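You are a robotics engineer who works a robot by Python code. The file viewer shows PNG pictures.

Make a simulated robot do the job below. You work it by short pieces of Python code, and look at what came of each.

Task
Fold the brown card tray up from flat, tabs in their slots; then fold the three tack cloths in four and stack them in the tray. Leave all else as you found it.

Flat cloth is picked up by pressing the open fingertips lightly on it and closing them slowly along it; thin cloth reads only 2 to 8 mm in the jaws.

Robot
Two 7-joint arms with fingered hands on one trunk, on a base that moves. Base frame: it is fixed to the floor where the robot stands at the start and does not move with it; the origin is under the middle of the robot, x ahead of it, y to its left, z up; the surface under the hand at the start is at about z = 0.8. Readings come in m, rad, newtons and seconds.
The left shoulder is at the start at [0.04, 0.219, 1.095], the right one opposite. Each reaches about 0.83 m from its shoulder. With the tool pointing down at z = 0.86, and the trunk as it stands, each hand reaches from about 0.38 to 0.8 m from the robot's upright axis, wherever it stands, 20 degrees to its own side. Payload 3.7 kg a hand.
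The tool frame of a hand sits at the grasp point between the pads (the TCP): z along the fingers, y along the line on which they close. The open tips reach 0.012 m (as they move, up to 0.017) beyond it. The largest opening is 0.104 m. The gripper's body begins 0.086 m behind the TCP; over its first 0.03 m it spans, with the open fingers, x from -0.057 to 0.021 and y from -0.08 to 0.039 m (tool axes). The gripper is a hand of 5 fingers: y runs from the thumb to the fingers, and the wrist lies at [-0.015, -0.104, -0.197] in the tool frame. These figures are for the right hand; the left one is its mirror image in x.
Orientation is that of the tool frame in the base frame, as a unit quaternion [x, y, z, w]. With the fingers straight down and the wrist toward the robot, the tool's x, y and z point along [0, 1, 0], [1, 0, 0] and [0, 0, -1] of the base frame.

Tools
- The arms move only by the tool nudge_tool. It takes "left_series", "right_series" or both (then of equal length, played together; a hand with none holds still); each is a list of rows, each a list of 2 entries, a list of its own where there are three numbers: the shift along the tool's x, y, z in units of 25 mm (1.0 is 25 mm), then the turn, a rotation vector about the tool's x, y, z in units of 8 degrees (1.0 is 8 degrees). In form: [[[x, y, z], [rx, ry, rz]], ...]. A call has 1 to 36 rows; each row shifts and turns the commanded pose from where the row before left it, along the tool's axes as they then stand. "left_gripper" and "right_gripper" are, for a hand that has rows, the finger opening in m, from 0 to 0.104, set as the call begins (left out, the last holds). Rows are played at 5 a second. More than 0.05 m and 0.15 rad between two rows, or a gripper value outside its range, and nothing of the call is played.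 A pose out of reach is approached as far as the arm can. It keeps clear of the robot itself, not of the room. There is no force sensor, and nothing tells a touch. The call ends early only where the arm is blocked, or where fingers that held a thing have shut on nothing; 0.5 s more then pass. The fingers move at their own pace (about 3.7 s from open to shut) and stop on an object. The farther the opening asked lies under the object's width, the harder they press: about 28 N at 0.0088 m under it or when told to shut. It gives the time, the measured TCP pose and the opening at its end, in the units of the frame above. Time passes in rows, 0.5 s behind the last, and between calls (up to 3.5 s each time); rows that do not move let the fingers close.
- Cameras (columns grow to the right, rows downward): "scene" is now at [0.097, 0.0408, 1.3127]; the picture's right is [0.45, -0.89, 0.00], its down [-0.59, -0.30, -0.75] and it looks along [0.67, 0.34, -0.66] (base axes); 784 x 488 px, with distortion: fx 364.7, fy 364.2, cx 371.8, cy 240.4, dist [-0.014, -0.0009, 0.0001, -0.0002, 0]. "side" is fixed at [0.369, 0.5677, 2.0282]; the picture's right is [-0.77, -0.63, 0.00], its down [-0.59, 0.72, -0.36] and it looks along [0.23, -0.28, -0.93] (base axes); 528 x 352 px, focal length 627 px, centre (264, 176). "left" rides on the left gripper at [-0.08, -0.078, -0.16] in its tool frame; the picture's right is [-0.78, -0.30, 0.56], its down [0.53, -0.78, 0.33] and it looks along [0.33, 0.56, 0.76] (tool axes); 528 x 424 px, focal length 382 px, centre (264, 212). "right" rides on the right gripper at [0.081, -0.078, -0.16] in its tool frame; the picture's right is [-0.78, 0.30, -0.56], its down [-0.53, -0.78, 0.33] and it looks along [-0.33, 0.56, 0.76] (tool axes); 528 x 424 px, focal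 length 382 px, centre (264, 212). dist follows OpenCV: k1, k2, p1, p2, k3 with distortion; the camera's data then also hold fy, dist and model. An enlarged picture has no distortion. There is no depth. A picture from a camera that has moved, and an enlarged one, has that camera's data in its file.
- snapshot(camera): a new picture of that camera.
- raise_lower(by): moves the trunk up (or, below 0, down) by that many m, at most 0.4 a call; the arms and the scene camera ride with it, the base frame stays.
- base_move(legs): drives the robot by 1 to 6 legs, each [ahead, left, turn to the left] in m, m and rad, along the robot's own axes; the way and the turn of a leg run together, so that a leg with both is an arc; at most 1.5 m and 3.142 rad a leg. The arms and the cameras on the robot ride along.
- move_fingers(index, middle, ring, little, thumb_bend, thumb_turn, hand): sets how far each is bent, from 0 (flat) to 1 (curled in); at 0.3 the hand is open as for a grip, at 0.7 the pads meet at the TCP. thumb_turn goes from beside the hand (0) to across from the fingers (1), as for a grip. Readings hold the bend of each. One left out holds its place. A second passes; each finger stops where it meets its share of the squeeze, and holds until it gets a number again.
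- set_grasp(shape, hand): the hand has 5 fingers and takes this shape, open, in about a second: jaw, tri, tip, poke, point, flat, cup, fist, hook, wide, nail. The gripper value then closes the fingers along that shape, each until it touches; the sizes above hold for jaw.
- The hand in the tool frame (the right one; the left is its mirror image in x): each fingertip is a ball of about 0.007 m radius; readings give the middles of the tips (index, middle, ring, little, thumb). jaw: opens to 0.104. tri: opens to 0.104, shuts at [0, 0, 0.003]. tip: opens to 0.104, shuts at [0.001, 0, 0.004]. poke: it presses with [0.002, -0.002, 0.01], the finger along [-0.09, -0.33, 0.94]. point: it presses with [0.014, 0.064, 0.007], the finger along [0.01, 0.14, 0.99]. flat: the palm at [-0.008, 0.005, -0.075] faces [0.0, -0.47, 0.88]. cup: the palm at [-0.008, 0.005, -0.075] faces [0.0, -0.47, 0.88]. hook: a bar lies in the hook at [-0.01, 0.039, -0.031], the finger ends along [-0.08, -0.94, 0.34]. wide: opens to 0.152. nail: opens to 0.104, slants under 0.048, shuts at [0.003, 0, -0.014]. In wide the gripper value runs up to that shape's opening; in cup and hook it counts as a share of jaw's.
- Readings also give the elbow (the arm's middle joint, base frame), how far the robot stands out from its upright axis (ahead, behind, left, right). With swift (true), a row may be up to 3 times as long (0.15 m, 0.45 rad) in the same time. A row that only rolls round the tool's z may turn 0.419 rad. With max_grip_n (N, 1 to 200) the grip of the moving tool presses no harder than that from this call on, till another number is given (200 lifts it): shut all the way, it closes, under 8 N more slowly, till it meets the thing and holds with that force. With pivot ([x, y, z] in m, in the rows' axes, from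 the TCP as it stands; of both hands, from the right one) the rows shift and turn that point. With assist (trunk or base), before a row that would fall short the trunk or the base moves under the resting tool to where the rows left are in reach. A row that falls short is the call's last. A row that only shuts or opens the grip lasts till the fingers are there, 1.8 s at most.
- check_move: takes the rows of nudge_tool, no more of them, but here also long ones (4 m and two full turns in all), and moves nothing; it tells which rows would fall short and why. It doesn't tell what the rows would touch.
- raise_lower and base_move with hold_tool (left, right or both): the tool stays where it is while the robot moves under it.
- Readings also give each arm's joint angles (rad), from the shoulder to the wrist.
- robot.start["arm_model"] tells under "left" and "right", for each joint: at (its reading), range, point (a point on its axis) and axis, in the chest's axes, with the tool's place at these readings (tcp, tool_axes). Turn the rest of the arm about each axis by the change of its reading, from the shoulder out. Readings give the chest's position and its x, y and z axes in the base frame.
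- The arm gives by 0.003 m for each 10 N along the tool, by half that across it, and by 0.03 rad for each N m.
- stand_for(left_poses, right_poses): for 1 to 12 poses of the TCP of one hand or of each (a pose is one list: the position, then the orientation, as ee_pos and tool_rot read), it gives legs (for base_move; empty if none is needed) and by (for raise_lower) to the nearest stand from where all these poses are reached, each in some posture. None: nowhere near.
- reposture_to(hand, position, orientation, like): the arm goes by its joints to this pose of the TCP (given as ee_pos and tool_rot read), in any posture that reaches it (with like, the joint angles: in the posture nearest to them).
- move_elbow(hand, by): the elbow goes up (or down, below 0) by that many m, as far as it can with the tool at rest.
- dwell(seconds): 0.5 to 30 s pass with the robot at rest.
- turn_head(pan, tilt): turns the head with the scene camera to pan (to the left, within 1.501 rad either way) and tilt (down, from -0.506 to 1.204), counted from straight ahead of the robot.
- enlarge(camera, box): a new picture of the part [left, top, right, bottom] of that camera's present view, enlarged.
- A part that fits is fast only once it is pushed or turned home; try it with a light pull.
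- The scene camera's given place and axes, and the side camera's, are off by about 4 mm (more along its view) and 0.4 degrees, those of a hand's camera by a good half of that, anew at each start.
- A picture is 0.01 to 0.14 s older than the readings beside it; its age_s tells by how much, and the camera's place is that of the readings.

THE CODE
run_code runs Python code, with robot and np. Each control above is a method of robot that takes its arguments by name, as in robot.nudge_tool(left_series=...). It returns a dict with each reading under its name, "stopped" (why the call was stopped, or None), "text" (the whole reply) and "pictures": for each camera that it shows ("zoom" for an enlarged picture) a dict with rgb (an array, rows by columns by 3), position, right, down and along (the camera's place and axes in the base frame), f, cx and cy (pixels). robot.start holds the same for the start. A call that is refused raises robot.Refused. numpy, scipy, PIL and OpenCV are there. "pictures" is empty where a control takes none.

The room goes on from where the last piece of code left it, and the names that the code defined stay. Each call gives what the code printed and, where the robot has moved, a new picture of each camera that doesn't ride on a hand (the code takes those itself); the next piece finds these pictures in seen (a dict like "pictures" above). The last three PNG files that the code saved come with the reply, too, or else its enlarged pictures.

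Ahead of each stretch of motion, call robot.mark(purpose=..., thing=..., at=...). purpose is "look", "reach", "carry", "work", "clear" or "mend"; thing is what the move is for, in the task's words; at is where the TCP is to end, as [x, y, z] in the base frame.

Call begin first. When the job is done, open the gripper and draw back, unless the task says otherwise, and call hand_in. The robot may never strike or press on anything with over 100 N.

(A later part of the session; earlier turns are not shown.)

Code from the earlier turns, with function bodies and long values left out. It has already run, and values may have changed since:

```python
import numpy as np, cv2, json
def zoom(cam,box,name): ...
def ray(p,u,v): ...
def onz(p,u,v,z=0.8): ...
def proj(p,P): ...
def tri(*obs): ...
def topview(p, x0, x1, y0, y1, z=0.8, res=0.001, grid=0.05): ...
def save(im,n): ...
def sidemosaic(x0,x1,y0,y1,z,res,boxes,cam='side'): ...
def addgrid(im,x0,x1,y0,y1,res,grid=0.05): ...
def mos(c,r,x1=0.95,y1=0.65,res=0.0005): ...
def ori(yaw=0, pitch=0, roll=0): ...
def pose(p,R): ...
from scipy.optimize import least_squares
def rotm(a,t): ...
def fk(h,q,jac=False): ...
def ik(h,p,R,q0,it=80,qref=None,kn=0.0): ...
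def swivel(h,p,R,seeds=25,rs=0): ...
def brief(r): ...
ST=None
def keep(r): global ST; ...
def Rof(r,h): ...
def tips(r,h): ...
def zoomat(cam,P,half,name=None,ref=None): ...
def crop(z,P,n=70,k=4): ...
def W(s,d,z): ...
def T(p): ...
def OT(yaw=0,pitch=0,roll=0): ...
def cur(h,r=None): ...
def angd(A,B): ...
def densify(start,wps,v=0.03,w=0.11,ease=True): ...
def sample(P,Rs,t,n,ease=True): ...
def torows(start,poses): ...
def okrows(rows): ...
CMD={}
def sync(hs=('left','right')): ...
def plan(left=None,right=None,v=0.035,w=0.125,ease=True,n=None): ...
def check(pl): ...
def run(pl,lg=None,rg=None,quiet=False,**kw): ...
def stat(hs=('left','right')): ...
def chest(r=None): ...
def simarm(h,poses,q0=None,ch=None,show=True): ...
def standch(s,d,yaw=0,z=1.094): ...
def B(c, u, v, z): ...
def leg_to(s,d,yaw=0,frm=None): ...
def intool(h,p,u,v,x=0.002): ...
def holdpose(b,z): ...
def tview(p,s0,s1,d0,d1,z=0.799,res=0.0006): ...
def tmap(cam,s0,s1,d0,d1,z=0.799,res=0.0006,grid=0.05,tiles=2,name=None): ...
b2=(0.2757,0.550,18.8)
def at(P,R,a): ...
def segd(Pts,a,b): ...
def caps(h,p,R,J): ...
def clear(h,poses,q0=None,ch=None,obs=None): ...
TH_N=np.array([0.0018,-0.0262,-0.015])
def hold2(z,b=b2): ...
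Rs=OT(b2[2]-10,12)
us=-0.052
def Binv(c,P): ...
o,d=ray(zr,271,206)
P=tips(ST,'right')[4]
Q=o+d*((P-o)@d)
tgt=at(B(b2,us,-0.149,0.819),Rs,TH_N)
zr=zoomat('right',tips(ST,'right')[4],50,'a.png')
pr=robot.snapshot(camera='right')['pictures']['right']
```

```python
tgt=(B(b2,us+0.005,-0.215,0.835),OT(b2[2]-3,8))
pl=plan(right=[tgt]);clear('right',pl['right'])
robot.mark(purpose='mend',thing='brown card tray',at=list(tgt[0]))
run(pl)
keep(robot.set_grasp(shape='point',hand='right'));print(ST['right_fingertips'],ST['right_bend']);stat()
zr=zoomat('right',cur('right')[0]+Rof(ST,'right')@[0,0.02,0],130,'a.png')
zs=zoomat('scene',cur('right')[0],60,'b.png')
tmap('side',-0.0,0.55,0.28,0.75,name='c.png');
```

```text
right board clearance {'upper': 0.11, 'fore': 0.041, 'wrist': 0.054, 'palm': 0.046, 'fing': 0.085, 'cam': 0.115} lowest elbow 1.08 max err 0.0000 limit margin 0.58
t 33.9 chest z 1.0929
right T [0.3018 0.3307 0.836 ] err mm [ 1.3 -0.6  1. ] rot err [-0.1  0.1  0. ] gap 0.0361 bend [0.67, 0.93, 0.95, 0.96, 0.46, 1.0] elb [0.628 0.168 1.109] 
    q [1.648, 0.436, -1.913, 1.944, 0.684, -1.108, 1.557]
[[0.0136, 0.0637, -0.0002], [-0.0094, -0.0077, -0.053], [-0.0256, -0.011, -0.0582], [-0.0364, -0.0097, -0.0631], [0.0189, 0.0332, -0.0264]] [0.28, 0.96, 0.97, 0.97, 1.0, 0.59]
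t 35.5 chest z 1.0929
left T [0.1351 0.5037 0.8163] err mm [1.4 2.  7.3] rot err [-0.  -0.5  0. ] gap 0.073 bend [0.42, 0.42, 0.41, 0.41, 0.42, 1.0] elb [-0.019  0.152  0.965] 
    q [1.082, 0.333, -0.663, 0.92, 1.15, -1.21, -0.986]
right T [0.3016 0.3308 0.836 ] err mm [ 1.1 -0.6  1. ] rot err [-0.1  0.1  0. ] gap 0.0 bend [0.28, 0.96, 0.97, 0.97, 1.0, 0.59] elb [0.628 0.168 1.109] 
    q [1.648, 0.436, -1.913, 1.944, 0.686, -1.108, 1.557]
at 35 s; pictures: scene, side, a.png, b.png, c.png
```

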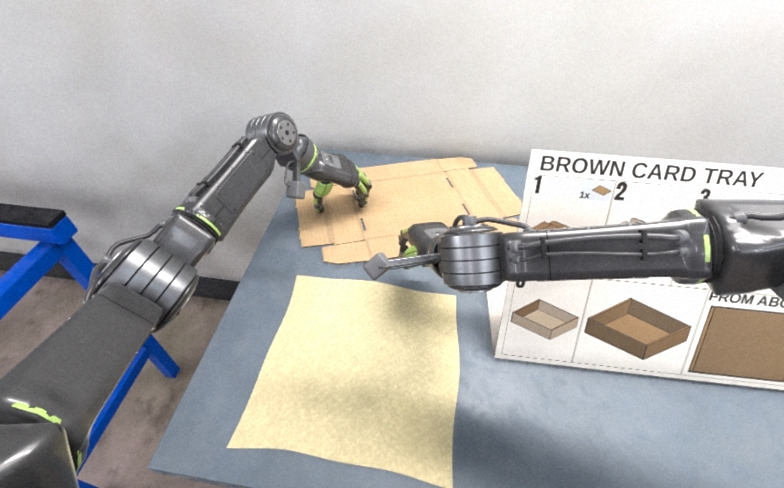

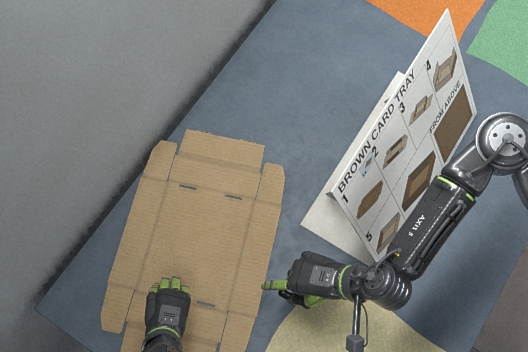

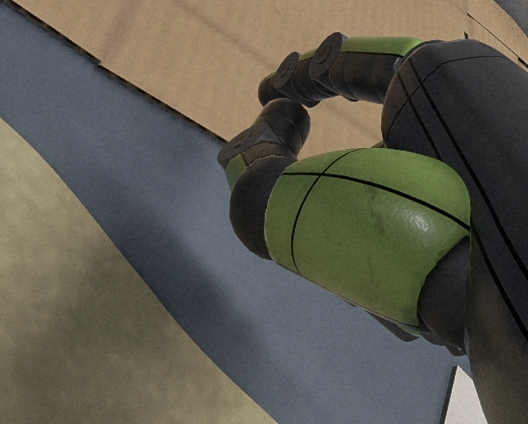

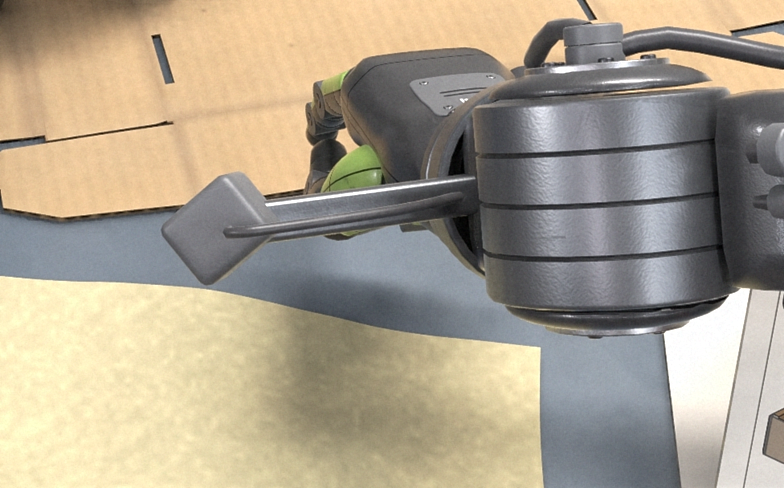

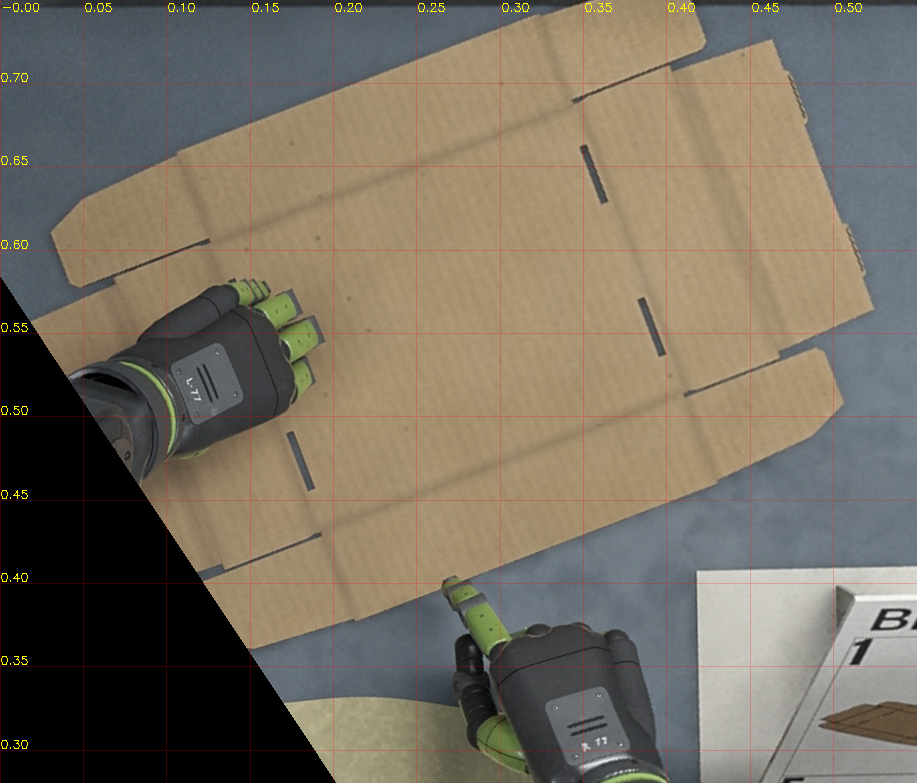

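```python
b3=(0.268,0.5594,21.0); IX=np.array([0.0136,0.0637,-0.0002]); Rp=OT(b3[2]-10,12); us=-0.055
for z in (0.8035,): print([Binv(b3,onz(zr,u,v,z)) for u,v in [(101,65),(160,101),(226,141)]])
tgt=at(B(b3,us,-0.170,0.8060),Rp,IX)
pl=plan(right=[at(B(b3,us,-0.173,0.822),Rp,IX),tgt+(0.006,)],v=0.012)
run(pl)
print(ST['right_fingertips'],Binv(b3,tips(ST,'right')[0]))
zr=zoomat('right',tips(ST,'right')[0],40,'a.png')
zoomat('side',tips(ST,'right')[0],29,'b.png')
zoomat('scene',tips(ST,'right')[0],40,'c.png');
```

```text
[array([-0.1101, -0.1545,  0.8035]), array([-0.0838, -0.1551,  0.8035]), array([-0.0516, -0.1558,  0.8035])]
t 37.4 chest z 1.0936
right T [0.3036 0.3219 0.7933] err mm [ 0.8 -0.5  0.7] rot err [-0.1 -0.2  0.2] gap 0.096 bend [0.29, 1.0, 1.0, 1.0, 0.99, 0.87] elb [0.619 0.17  1.072] 
    q [1.522, 0.405, -1.96, 1.963, 0.443, -1.22, 1.745]
[[0.0136, 0.0629, -0.0003], [-0.0099, -0.0073, -0.0568], [-0.0249, -0.0088, -0.0625], [-0.0375, -0.0103, -0.066], [0.0175, 0.0312, -0.026]] [-0.0548 -0.1716  0.8068]
at 37 s; pictures: scene, side, a.png, b.png, c.png
```

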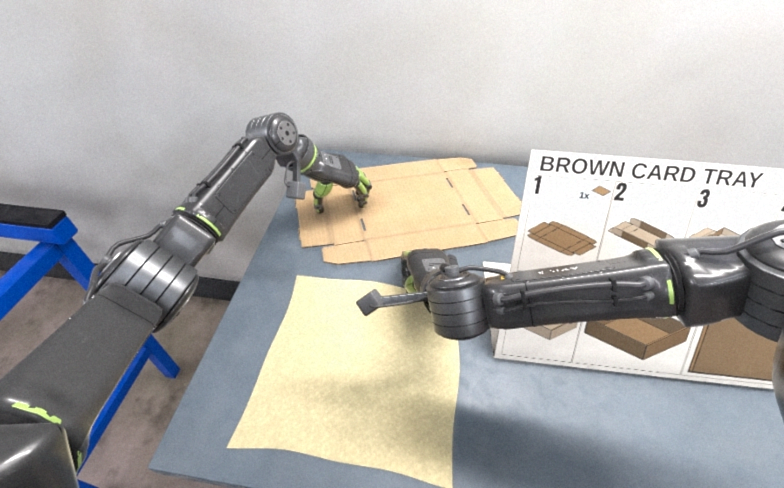

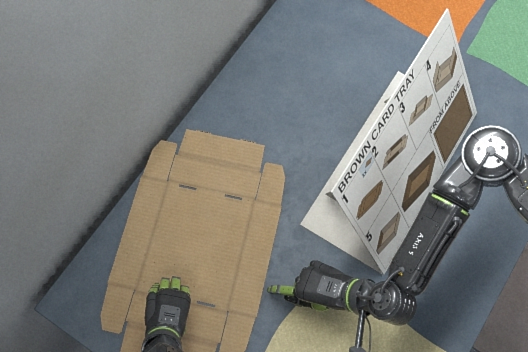

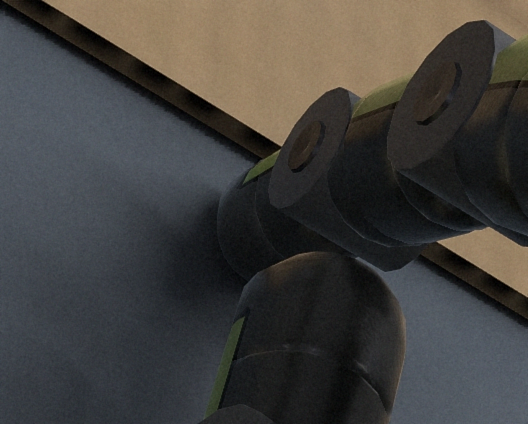

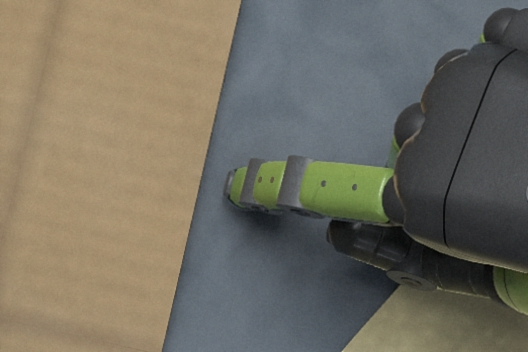

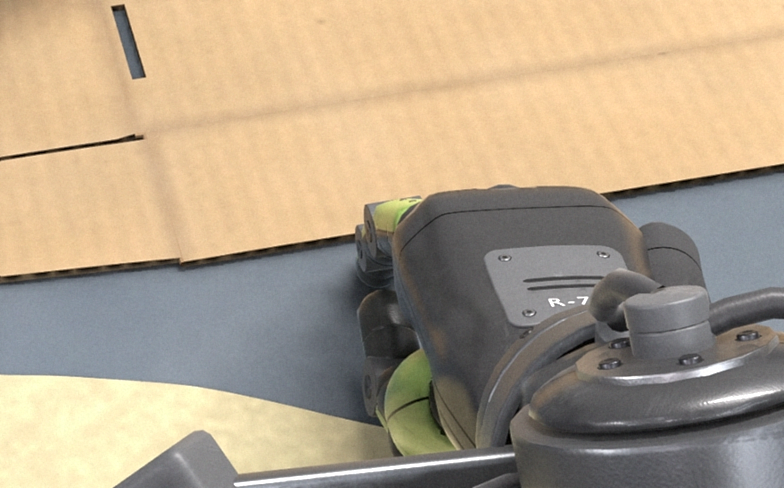

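```python
IX=np.array([0.0136,0.0629,-0.0003])
tgt=at(B(b3,us,-0.158,0.8040),Rp,IX)
robot.mark(purpose='work',thing='brown card tray',at=list(tgt[0]))
run(plan(right=[at(B(b3,us,-0.168,0.8042),Rp,IX),tgt],v=0.004))
print(ST['right_fingertips'][0],Binv(b3,tips(ST,'right')[0]));stat(['left'])
zr=zoomat('right',tips(ST,'right')[0],40,'a.png')
zoomat('side',tips(ST,'right')[0],29,'b.png');
```

```text
t 38.8 chest z 1.0934
right T [0.2988 0.3328 0.7938] err mm [ 0.5 -1.6  3.2] rot err [ 0.3 -0.5  0.2] gap 0.096 bend [0.31, 1.0, 1.0, 1.0, 0.99, 0.87] elb [0.615 0.172 1.07 ] 
    q [1.515, 0.393, -1.95, 1.916, 0.443, -1.19, 1.73]
[0.0127, 0.0601, 0.0006] [-0.0549 -0.1625  0.8063]
t 38.8 chest z 1.0934
left T [0.135  0.5031 0.8163] err mm [1.3 1.4 7.3] rot err [-0.  -0.6  0. ] gap 0.0731 bend [0.42, 0.42, 0.41, 0.41, 0.42, 1.0] elb [-0.019  0.151  0.965] 
    q [1.082, 0.332, -0.663, 0.913, 1.15, -1.206, -0.99]
at 39 s; pictures: scene, side, a.png, b.png
```

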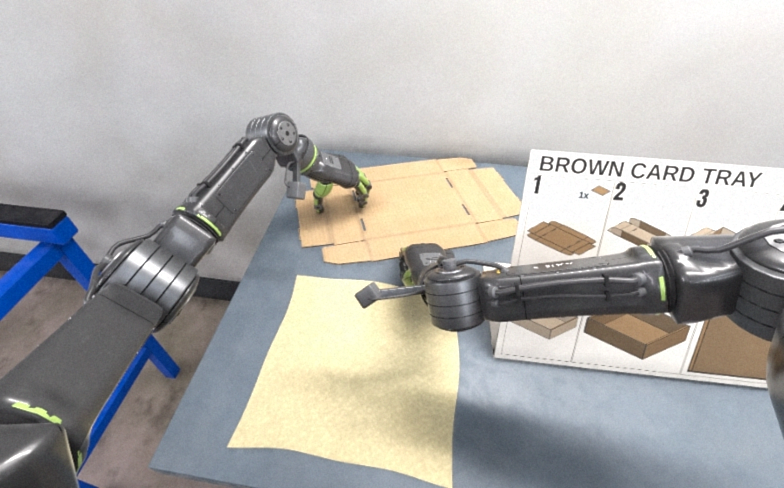

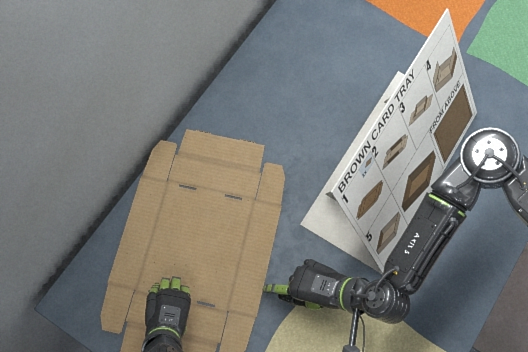

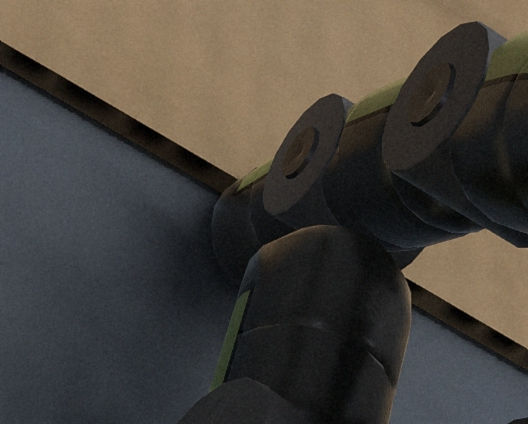

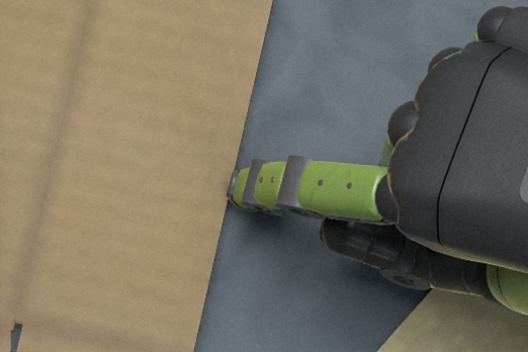

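```python
tgt=at(B(b3,us,-0.1505,0.819),Rp,IX)
run(plan(right=[at(B(b3,us,-0.155,0.8065),Rp,IX),at(B(b3,us,-0.153,0.812),Rp,IX),tgt],v=0.003))
print(ST['right_fingertips'][0],Binv(b3,tips(ST,'right')[0]));stat(['left'])
zr=zoomat('right',tips(ST,'right')[0],60,'a.png')
zoomat('side',tips(ST,'right')[0],29,'b.png')
zoomat('scene',tips(ST,'right')[0],40,'c.png');
```

```text
t 40.5 chest z 1.0935
right T [0.2959 0.3413 0.8067] err mm [ 0.2 -0.2  1.1] rot err [0.  0.  0.2] gap 0.0 bend [0.28, 1.0, 1.0, 1.0, 0.99, 0.87] elb [0.613 0.173 1.078] 
    q [1.541, 0.387, -1.925, 1.901, 0.503, -1.185, 1.691]
[0.0139, 0.0634, -0.0008] [-0.0553 -0.1503  0.8207]
t 40.5 chest z 1.0935
left T [0.1349 0.504  0.8162] err mm [1.2 2.4 7.2] rot err [-0.  -0.5  0. ] gap 0.074 bend [0.42, 0.42, 0.41, 0.41, 0.41, 1.0] elb [-0.019  0.15   0.965] 
    q [1.08, 0.333, -0.663, 0.918, 1.152, -1.206, -0.988]
at 41 s; pictures: scene, side, a.png, b.png, c.png
```

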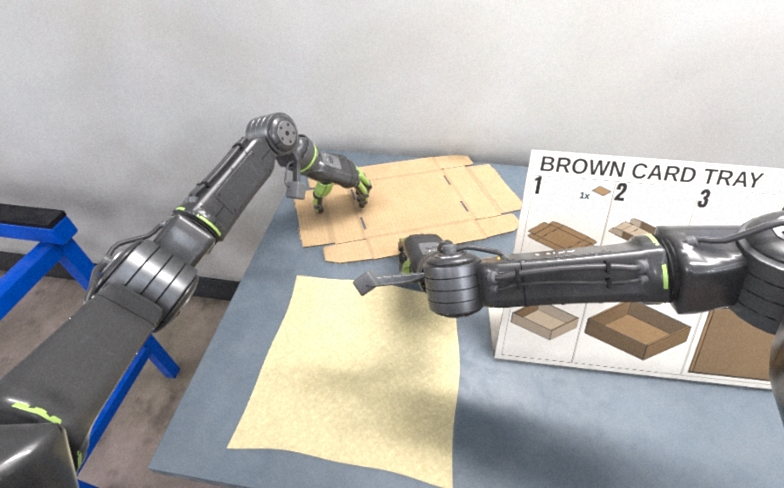

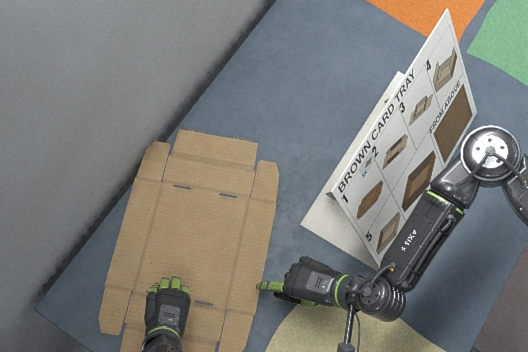

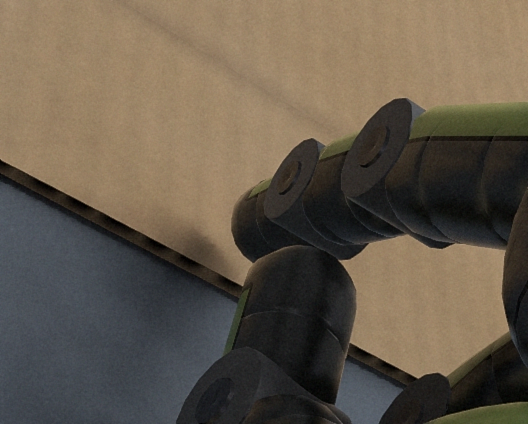

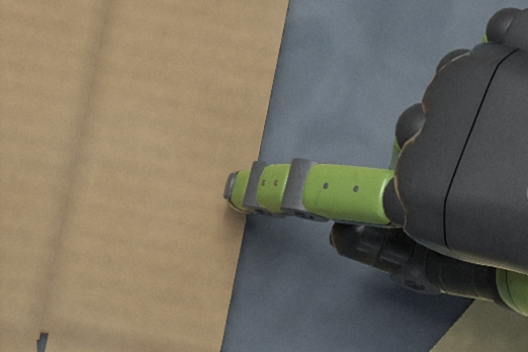

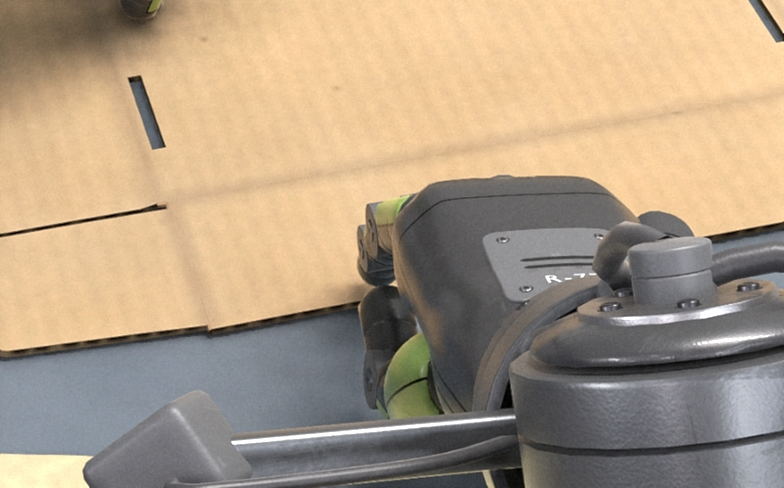

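```python
SL=np.array([[-0.1125,0.049],[-0.1125,-0.049],[0.1125,0.049],[0.1125,-0.049]])
def fitblank(guess,cam='side',z=0.799,show=None):
    res=0.0005;s0,s1,d0,d1=guess[0]-0.17,guess[0]+0.17,guess[1]-0.15,guess[1]+0.15
    im=tmap(cam,s0,s1,d0,d1,z,res,grid=0).astype(float)
    if show: save(im.astype('uint8'),show)
    m=((im[...,0]-im[...,2])/(im.sum(2)+1)<0.03).astype('uint8')
    n,lab,st,ce=cv2.connectedComponentsWithStats(m);F=[]
    for i in range(1,n):
        if 200<st[i,4]<1000:
            ys,xs=np.nonzero(lab==i);ev=np.linalg.eigvalsh(np.cov(xs,ys))
            if 16<np.sqrt(ev[1])<24 and np.sqrt(ev[0])<4.5: F.append([s0+(ce[i,0]+.5)*res,d1-(ce[i,1]+.5)*res])
    F=np.array(F);G=np.array([T(B(guess,u,v,0))[:2] for u,v in SL]);pairs=[(np.linalg.norm(G-f,axis=1).argmin(),f) for f in F if np.linalg.norm(G-f,axis=1).min()<0.045]
    f=lambda x:np.concatenate([T(B(x,*SL[i],0))[:2]-p for i,p in pairs])
    r=least_squares(f,guess); print('slots',len(pairs),'pose',r.x,'res',np.abs(r.fun).max()); return tuple(r.x)
b4=fitblank(b3)
LIX=np.array([-0.0058,0.0435,0.004])
li=Binv(b4,tips(ST,'left')[0]);print('left index',li, ST['left_fingertips'][0])
def dragposes(b,yl,yr,zl=0.8053,zr_=0.8045,pl_=-7):
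    return at(B(b,li[0],li[1],zl),OT(yl,pl_,10),LIX),at(B(b,-0.04,-0.122,zr_),OT(yr,8),IX)
bm=(0.205,0.555,8);be=(0.128,0.53,-10)
L0,R0=dragposes(b4,-64,11);L1,R1=dragposes(bm,-55,13);L2,R2=dragposes(be,-45,18)
pre=plan(left=[L0],right=[at(B(b4,-0.04,-0.125,0.82),OT(11,8),IX),R0+(0.006,)],v=0.012)
clear('left',pre['left']+[L1,L2]);clear('right',pre['right']+[R1,R2]);simarm('left',[L0,L1,L2]);simarm('right',[R0,R1,R2])
check({'left':[L0,L1,L2],'right':[R0,R1,R2]})
```

```text
slots 3 pose [ 0.2647  0.5661 22.6982] res 0.0002952823825438933
left index [-0.1002 -0.0113  0.8123] [-0.0057, 0.0434, 0.0037]
left board clearance {'upper': 0.377, 'fore': 0.309, 'wrist': 0.304, 'palm': 0.295, 'fing': 0.297, 'cam': 0.266} lowest elbow 0.96 max err 0.0001 limit margin 0.67
right board clearance {'upper': 0.098, 'fore': 0.038, 'wrist': 0.042, 'palm': 0.047, 'fing': 0.1, 'cam': 0.099} lowest elbow 1.06 max err 0.0001 limit margin 0.20
left 0 err 0.0000 q [ 1.16  0.27 -0.74  0.82  1.06 -1.27 -0.88] elb [0.   0.17 0.98] wr [0.07 0.45 1.02] reach 0.576
left 1 err 0.0000 q [ 1.15  0.37 -0.71  0.81  1.05 -1.25 -0.82] elb [-0.03  0.16  0.99] wr [0.02 0.45 1.02] reach 0.576
left 2 err 0.0000 q [ 1.14  0.47 -0.68  0.79  1.03 -1.23 -0.77] elb [-0.06  0.15  0.99] wr [-0.05  0.44  1.02] reach 0.578
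right 0 err 0.0001 q [ 1.55  0.35 -1.92  1.7   0.64 -1.04  1.56] elb [0.6  0.18 1.08] wr [0.34 0.25 0.98] reach 0.433
right 1 err 0.0000 q [ 1.52  0.1  -1.89  1.53  0.69 -1.09  1.56] elb [0.53 0.19 1.07] wr [0.25 0.25 0.98] reach 0.468
right 2 err 0.0000 q [ 1.47 -0.21 -1.86  1.2   0.76 -1.04  1.45] elb [0.43 0.18 1.06] wr [0.15 0.24 0.98] reach 0.526
rows 3 every row is in reach
left fingertips at the last pose, as now bent (base frame): [[0.635, 0.639, 0.807], [0.645, 0.651, 0.81], [0.655, 0.662, 0.817], [0.665, 0.67, 0.833], [0.569, 0.698, 0.82]]
right fingertips at the last pose, as now bent (base frame): [[0.518, 0.588, 0.805], [0.457, 0.535, 0.852], [0.46, 0.52, 0.858], [0.464, 0.508, 0.861], [0.484, 0.576, 0.828]]
at 41 s; pictures: scene, side, 159_zoom.png, 160_zoom.png, 161_zoom.png
```

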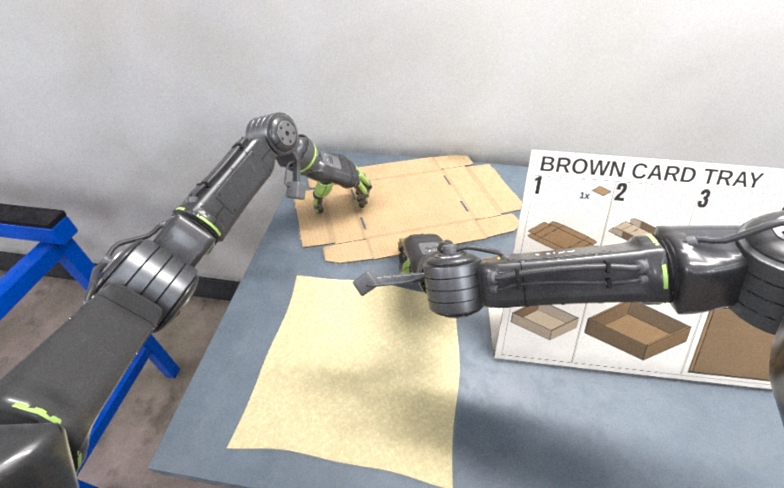

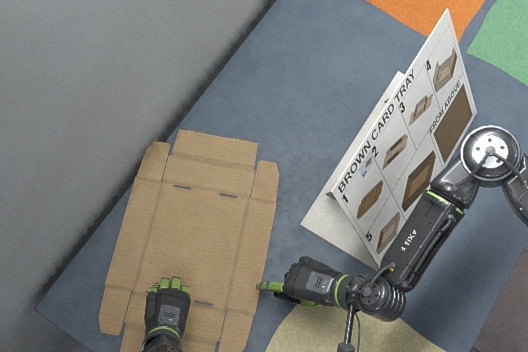

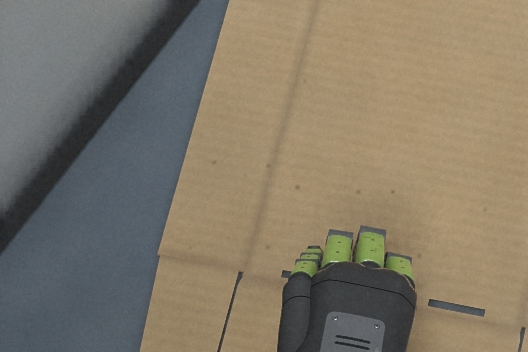

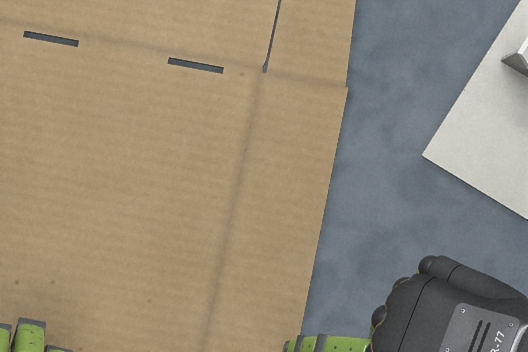

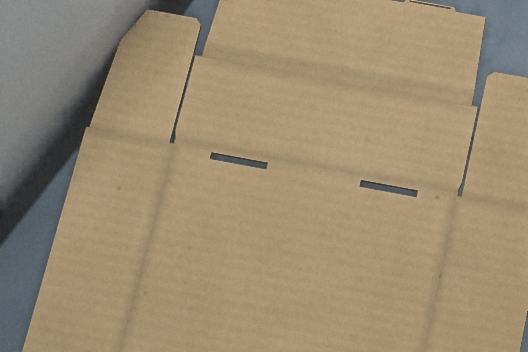

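```python
L0,R0=dragposes(b4,-64,11,pl_=-3);L1,R1=dragposes(bm,-55,13,pl_=-3);L2,R2=dragposes(be,-45,18,pl_=-3)
pre=plan(left=[L0],right=[at(B(b4,-0.04,-0.125,0.819),OT(11,8),IX),R0+(0.006,)],v=0.014)
robot.mark(purpose='mend',thing='brown card tray',at=list(R1[0]))
def chain(*steps):
    """steps: dicts of plan() kwargs; joined into one series"""
    save_=dict(CMD);hs=[h for h in ('left','right') if any(s.get(h) for s in steps)];out={h:[] for h in hs}
    for s in steps:
        if 'wait' in s:
            for h in hs: out[h]+=[CMD[h]]*s['wait']
            continue
        pl=plan(**s);n=len(next(iter(pl.values())))
        for h in hs:
            out[h]+=pl.get(h,[CMD[h]]*n);CMD[h]=out[h][-1]
    CMD.update(save_);return out
pl=chain(dict(left=[L0],right=[at(B(b4,-0.04,-0.125,0.819),OT(11,8),IX),R0+(0.006,)],v=0.014),dict(left=[L1],right=[R1],v=0.011))
run(pl)
print(ST['left_fingertips'][0],ST['right_fingertips'][0],T(tips(ST,'left')[0]),T(tips(ST,'right')[0]))
b5=fitblank(bm,show='a.png')
```

```text
t 44.4 chest z 1.0925
left T [0.0729 0.5103 0.8186] err mm [3.6 1.4 6.1] rot err [-0.7 -0.4 -0.2] gap 0.075 bend [0.42, 0.42, 0.41, 0.41, 0.41, 0.99] elb [-0.04   0.149  0.979] 
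    q [1.126, 0.403, -0.695, 0.867, 1.117, -1.213, -0.838]
right T [0.2109 0.3715 0.7988] err mm [1.3 0.5 3.4] rot err [ 0.6 -0.8 -0.4] gap 0.0 bend [0.29, 1.0, 1.0, 1.0, 0.99, 0.87] elb [0.529 0.19  1.072] 
    q [1.525, 0.115, -1.89, 1.555, 0.667, -1.1, 1.587]
[-0.006, 0.0438, 0.0037] [0.0139, 0.0634, -0.0008] [0.1115 0.5312 0.8123] [0.1838 0.4295 0.8095]
slots 3 pose [0.21   0.5532 9.352 ] res 0.00024829861363319383
at 44 s; pictures: scene, side, a.png
```

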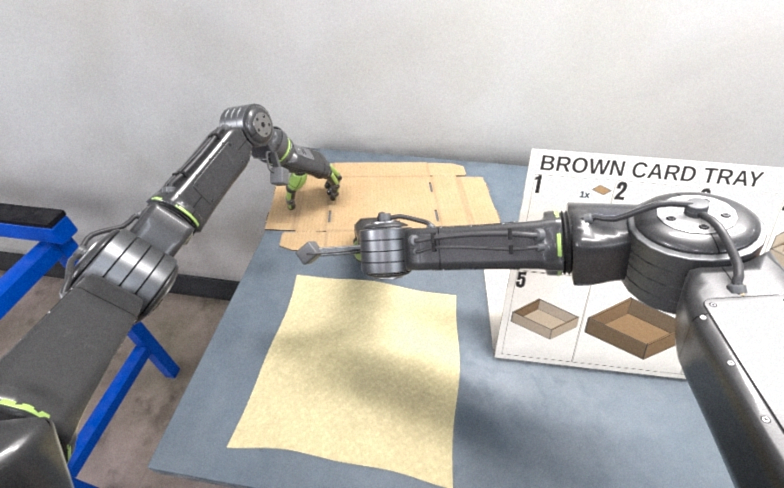

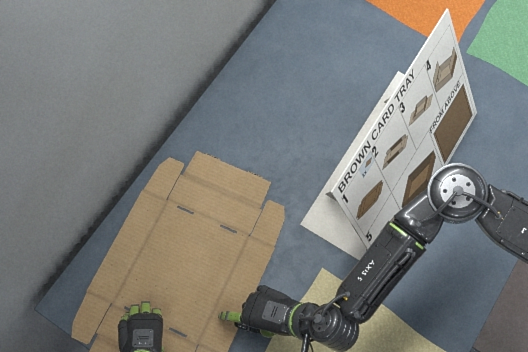

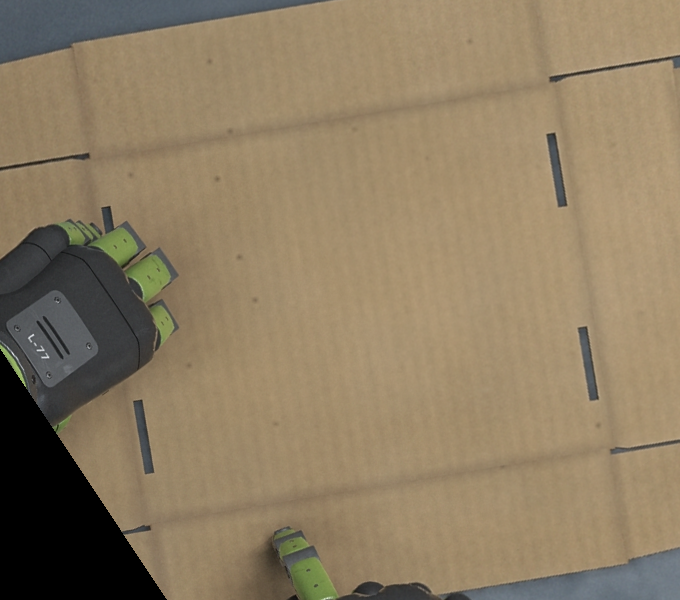

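```python
be=(0.119,0.533,-12)
L2,R2=dragposes(be,-45,18,pl_=-3)
robot.mark(purpose='mend',thing='brown card tray',at=list(R2[0]))
run(plan(left=[L2],right=[R2],v=0.014))
print(ST['left_fingertips'][0],ST['right_fingertips'][0],T(tips(ST,'left')[0]),T(tips(ST,'right')[0]))
b6=fitblank(be)
tmap('side',-0.15,0.5,0.28,0.8,name='a.png',res=0.0007)
tmap('left',-0.15,0.25,0.28,0.68,z=0.805,name='b.png',res=0.0006)
tmap('right',-0.15,0.25,0.28,0.68,z=0.803,name='c.png',res=0.0006);
```

```text
t 46.9 chest z 1.0943
left T [-0.0119  0.5174  0.8182] err mm [3.2 1.9 5.7] rot err [-0.4 -0.7 -0.3] gap 0.0754 bend [0.42, 0.42, 0.41, 0.41, 0.41, 0.99] elb [-0.066  0.141  0.988] 
    q [1.133, 0.49, -0.653, 0.785, 1.105, -1.173, -0.831]
right T [0.0873 0.3676 0.7989] err mm [0.6 0.6 3.5] rot err [ 0.3 -0.3 -0.3] gap 0.0 bend [0.29, 1.0, 1.0, 1.0, 0.99, 0.87] elb [0.424 0.169 1.016] 
    q [1.314, -0.215, -1.634, 1.141, 0.588, -1.134, 1.279]
[-0.006, 0.0438, 0.0037] [0.0139, 0.0634, -0.0008] [0.0225 0.5446 0.8119] [0.055 0.423 0.809]
slots 2 pose [  0.1236   0.5257 -11.6732] res 0.0001163734360541957
at 47 s; pictures: scene, side, a.png, b.png, c.png
```

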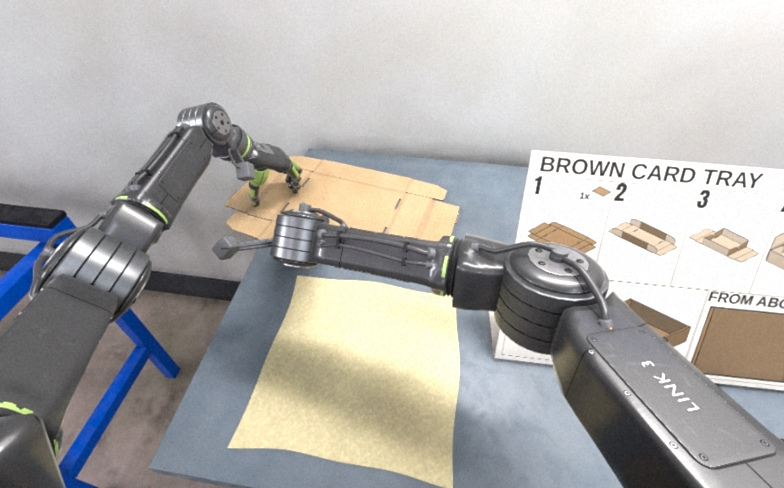

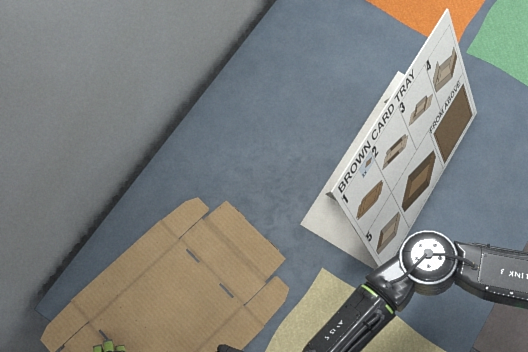

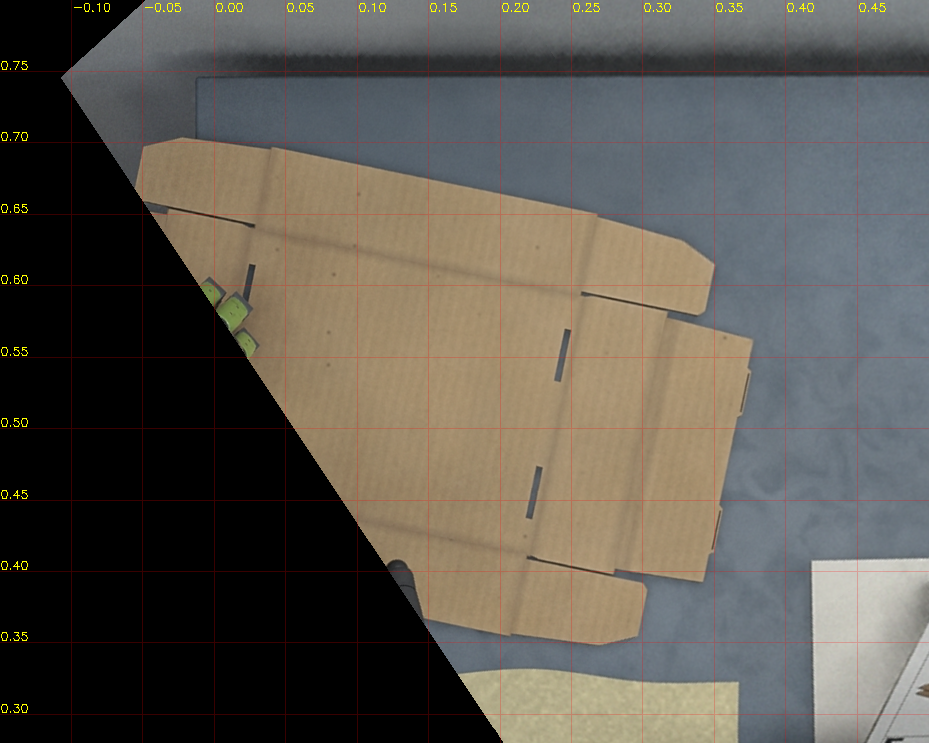

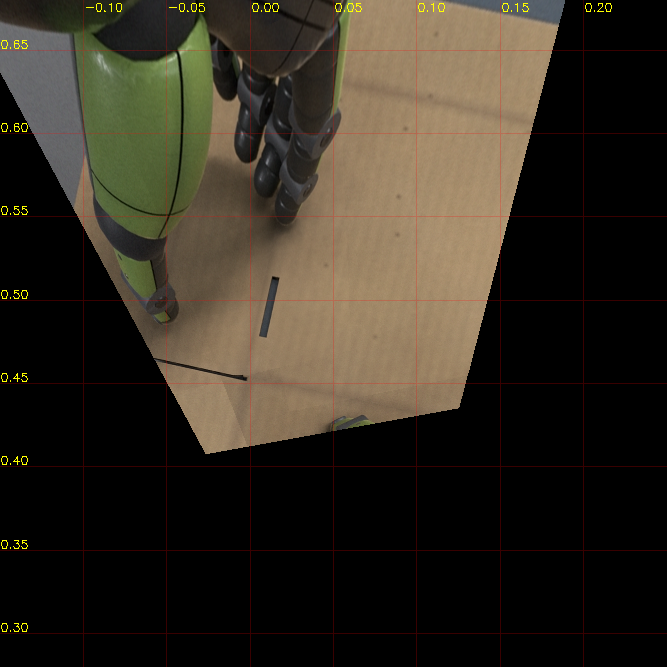

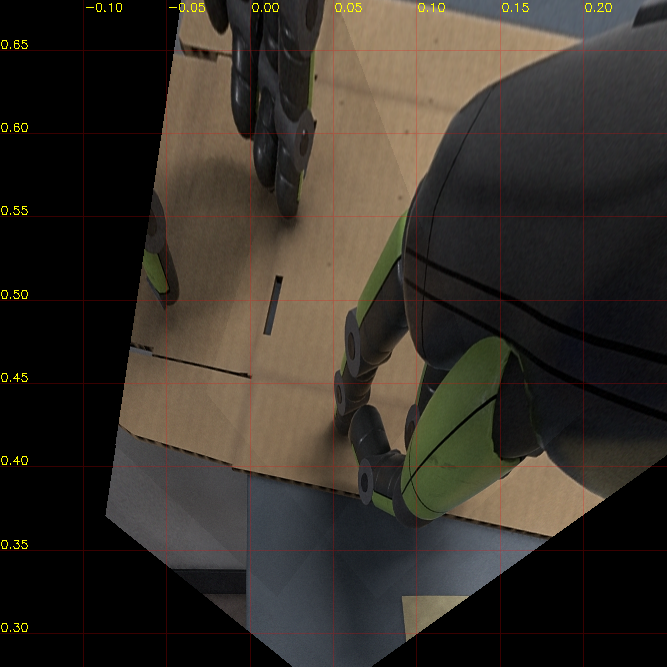

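```python
b7=(0.133,0.520,-11.7)
def segseg(a,b,c,d):
    t=np.linspace(0,1,25)[:,None]; return segd(a+t*(b-a),c,d)
def armarm(Ls,Rs_,ql=None,qr=None,ch=None):
    rl=simarm('left',Ls,ql,ch,False);rr=simarm('right',Rs_,qr,ch,False);n=max(len(Ls),len(Rs_));best={}
    for i in range(n):
        a=min(i,len(Ls)-1);b=min(i,len(Rs_)-1)
        CL=caps('left',*Ls[a],rl[a][2]);CR=caps('right',*Rs_[b],rr[b][2])
        for k,x in CL.items():
            for m,y in CR.items():
                d=segseg(x[0],x[1],y[0],y[1])-x[2]-y[2]
                if d<best.get((k,m),(9,))[0]: best[(k,m)]=(round(float(d),3),i)
    print('arm-arm',sorted(best.items(),key=lambda a:a[1])[:4])
IXg=np.array([0.016,0.095,-0.011])
for yaw in (25,35,45):
    Rq=OT(yaw,0)
    path=[at(B(b7,-0.135,-0.175,0.793),Rq,IXg),at(B(b7,-0.135,-0.143,0.80),Rq,IXg),at(B(b7,-0.12,-0.138,0.82),Rq,IXg),at(B(b7,-0.03,-0.135,0.826),OT(yaw-15,0),IXg),at(B(b7,-0.01,-0.10,0.845),OT(yaw-20,0),IXg),at(B(b7,-0.01,-0.06,0.84),OT(yaw-20,0),IXg)]
    clear('right',path);armarm([CMD['left']],path);simarm('right',path[:1]);check({'right':path})
```

```text
right board clearance {'upper': 0.088, 'fore': 0.094, 'wrist': 0.219, 'palm': 0.22, 'fing': 0.245, 'cam': 0.276} lowest elbow 1.01 max err 0.0396 limit margin 0.02
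arm-arm [(('upper', 'cam'), (-0.008, 0)), (('fore', 'cam'), (-0.006, 0)), (('cam', 'palm'), (0.027, 2)), (('cam', 'fing'), (0.036, 2))]
right 0 err 0.0333 q [ 1.26 -0.38 -1.6   0.97  0.7  -1.16  1.11] elb [0.38 0.15 1.01] wr [0.09 0.23 0.97] reach 0.559
rows 6 right hand would fall short: row 1, 2 (row 1: joint 2 at its end (1 is at the shoulder); short by 0.009 m and 0.017 rad; another posture of the arm reaches the last pose; with assist the robot looks for a place from which the rows are in reach)
right fingertips at the last pose, as now bent (base frame): [[0.538, 0.54, 0.83], [0.473, 0.504, 0.887], [0.474, 0.489, 0.893], [0.476, 0.477, 0.897], [0.506, 0.537, 0.857]]
right board clearance {'upper': 0.087, 'fore': 0.081, 'wrist': 0.189, 'palm': 0.197, 'fing': 0.237, 'cam': 0.244} lowest elbow 1.01 max err 0.0000 limit margin 0.05
arm-arm [(('upper', 'cam'), (0.016, 0)), (('fore', 'cam'), (0.019, 0)), (('cam', 'palm'), (0.028, 2)), (('cam', 'fing'), (0.036, 2))]
right 0 err 0.0000 q [ 1.3  -0.34 -1.63  1.02  0.83 -1.03  0.94] elb [0.39 0.16 1.01] wr [0.11 0.23 0.98] reach 0.552
rows 6 every row is in reach
right fingertips at the last pose, as now bent (base frame): [[0.54, 0.535, 0.83], [0.483, 0.488, 0.887], [0.486, 0.473, 0.893], [0.489, 0.461, 0.897], [0.509, 0.526, 0.857]]
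right board clearance {'upper': 0.088, 'fore': 0.067, 'wrist': 0.157, 'palm': 0.177, 'fing': 0.231, 'cam': 0.212} lowest elbow 1.02 max err 0.0001 limit margin 0.10
arm-arm [(('cam', 'palm'), (0.029, 2)), (('cam', 'fing'), (0.038, 2)), (('upper', 'cam'), (0.045, 0)), (('fore', 'cam'), (0.048, 0))]
right 0 err 0.0000 q [ 1.32 -0.28 -1.64  1.01  0.97 -0.91  0.68] elb [0.4  0.16 1.02] wr [0.13 0.26 0.98] reach 0.554
rows 6 every row is in reach
right fingertips at the last pose, as now bent (base frame): [[0.542, 0.53, 0.83], [0.494, 0.474, 0.887], [0.5, 0.46, 0.893], [0.506, 0.449, 0.897], [0.513, 0.516, 0.857]]
at 47 s; pictures: scene, side
```

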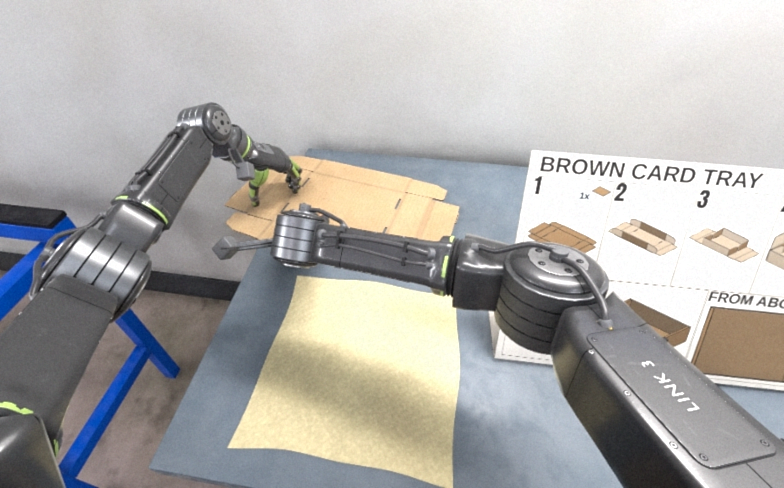

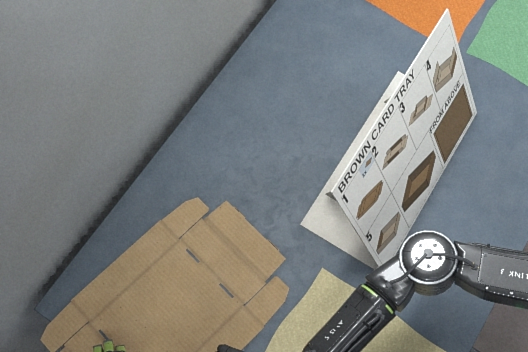

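```python
for yaw,pt,rl in [(40,-8,-20),(45,-8,-20),(50,-8,-25)]:
    Rq=OT(yaw,pt,rl)
    path=[at(B(b7,-0.135,-0.18,0.83),Rq,IXg),at(B(b7,-0.135,-0.175,0.785),Rq,IXg),at(B(b7,-0.135,-0.143,0.80),Rq,IXg),at(B(b7,-0.12,-0.138,0.82),Rq,IXg)]
    clear('right',path);armarm([CMD['left']],path);simarm('right',path[1:2])
    dd=Rq@np.array([0.1,0.72,0.68]); print('finger dir in blank frame',Binv(b7,B(b7,0,0,0)+dd),'knuckle-tip dz',(Rq@(np.array([-0.01,0.012,-0.016])-IXg))[2],'thumb',(Rq@(np.array([0.05,0.0,-0.05])-IXg))[2])
```

```text
right board clearance {'upper': 0.111, 'fore': 0.121, 'wrist': 0.316, 'palm': 0.318, 'fing': 0.351, 'cam': 0.364} lowest elbow 1.02 max err 0.1372 limit margin 0.02
arm-arm [(('upper', 'cam'), (-0.036, 0)), (('fore', 'cam'), (-0.031, 0)), (('cam', 'palm'), (0.003, 3)), (('fore', 'wrist'), (0.015, 0))]
right 0 err 0.1272 q [ 1.3  -0.38 -1.59  0.78  0.73 -1.3   0.66] elb [0.38 0.15 1.02] wr [0.11 0.28 0.98] reach 0.579
finger dir in blank frame [-0.3795  0.5171 -0.7611] knuckle-tip dz 0.024399996397126675 thumb 0.037086765320471796
right board clearance {'upper': 0.112, 'fore': 0.123, 'wrist': 0.305, 'palm': 0.309, 'fing': 0.35, 'cam': 0.349} lowest elbow 1.02 max err 0.1104 limit margin 0.02
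arm-arm [(('upper', 'cam'), (-0.023, 0)), (('fore', 'cam'), (-0.016, 0)), (('cam', 'palm'), (0.003, 3)), (('cam', 'fing'), (0.015, 3))]
right 0 err 0.0990 q [ 1.31 -0.38 -1.59  0.81  0.76 -1.24  0.57] elb [0.38 0.15 1.02] wr [0.11 0.27 0.98] reach 0.577
finger dir in blank frame [-0.4232  0.4821 -0.7611] knuckle-tip dz 0.024399996397126686 thumb 0.0370867653204718
right board clearance {'upper': 0.111, 'fore': 0.123, 'wrist': 0.304, 'palm': 0.308, 'fing': 0.351, 'cam': 0.345} lowest elbow 1.01 max err 0.1026 limit margin 0.02
arm-arm [(('upper', 'cam'), (-0.015, 0)), (('fore', 'cam'), (-0.004, 0)), (('cam', 'palm'), (0.003, 3)), (('cam', 'fing'), (0.014, 3))]
right 0 err 0.0930 q [ 1.3  -0.38 -1.6   0.84  0.7  -1.24  0.5 ] elb [0.38 0.15 1.02] wr [0.11 0.27 0.98] reach 0.574
finger dir in blank frame [-0.4324  0.5012 -0.7434] knuckle-tip dz 0.025944607322159384 thumb 0.03261569610591498
at 47 s; pictures: none, as the robot has not moved
```

```python
import io,contextlib
cp,cR=chest();qL=np.array(ST['left_joint angles']);JL=fk('left',qL)[2]@cR.T+cp;CL=caps('left',*CMD['left'],JL)
for yaw in (45,55,65):
  for pt in (-6,0,8):
    for rl in (-12,0,8):
        Rq=OT(yaw,pt,rl)
        path=[at(B(b7,-0.135,-0.172,0.787),Rq,IXg),at(B(b7,-0.135,-0.143,0.79),Rq,IXg),at(B(b7,-0.125,-0.138,0.815),Rq,IXg)]
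        res=simarm('right',path,show=False)
        dm=min(segseg(x[0],x[1],y[0],y[1])-x[2]-y[2] for ps,r in zip(path,res) for x in CL.values() for y in caps('right',*ps,r[2]).values())
        dd=Binv(b7,B(b7,0,0,0)+Rq@np.array([0.1,0.72,0.68]))
        if max(r[1] for r in res)<1e-3: print(yaw,pt,rl,'j2 %.2f j4 %.2f'%(min(r[0][1] for r in res),min(r[0][3] for r in res)),'clear %.3f'%dm,'slant %.0f'%np.degrees(np.arctan2(dd[1],-dd[2])),'knuckle %.3f'%(Rq@(np.array([-0.01,0.012,-0.016])-IXg))[2])
```

```text
45 -6 8 j2 -0.37 j4 0.64 clear 0.027 slant 14 knuckle 0.010
45 0 -12 j2 -0.38 j4 0.86 clear 0.022 slant 32 knuckle 0.010
45 0 0 j2 -0.31 j4 0.85 clear 0.030 slant 25 knuckle 0.005
45 0 8 j2 -0.28 j4 0.83 clear 0.038 slant 19 knuckle 0.001
45 8 -12 j2 -0.30 j4 1.00 clear 0.038 slant 38 knuckle -0.001
45 8 0 j2 -0.24 j4 0.99 clear 0.045 slant 32 knuckle -0.007
45 8 8 j2 -0.21 j4 0.97 clear 0.052 slant 28 knuckle -0.010
55 0 -12 j2 -0.33 j4 0.85 clear 0.023 slant 25 knuckle 0.010
55 0 0 j2 -0.31 j4 0.75 clear 0.032 slant 16 knuckle 0.005
55 0 8 j2 -0.31 j4 0.64 clear 0.041 slant 9 knuckle 0.001
55 8 -12 j2 -0.24 j4 0.97 clear 0.039 slant 30 knuckle -0.001
55 8 0 j2 -0.22 j4 0.90 clear 0.047 slant 22 knuckle -0.007
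55 8 8 j2 -0.21 j4 0.82 clear 0.054 slant 16 knuckle -0.010
65 0 -12 j2 -0.32 j4 0.75 clear 0.026 slant 17 knuckle 0.010
65 0 0 j2 -0.37 j4 0.50 clear 0.036 slant 6 knuckle 0.005
65 8 -12 j2 -0.24 j4 0.86 clear 0.041 slant 20 knuckle -0.001
65 8 0 j2 -0.25 j4 0.70 clear 0.050 slant 9 knuckle -0.007
65 8 8 j2 -0.30 j4 0.53 clear 0.058 slant 1 knuckle -0.010
at 47 s; pictures: none, as the robot has not moved
```

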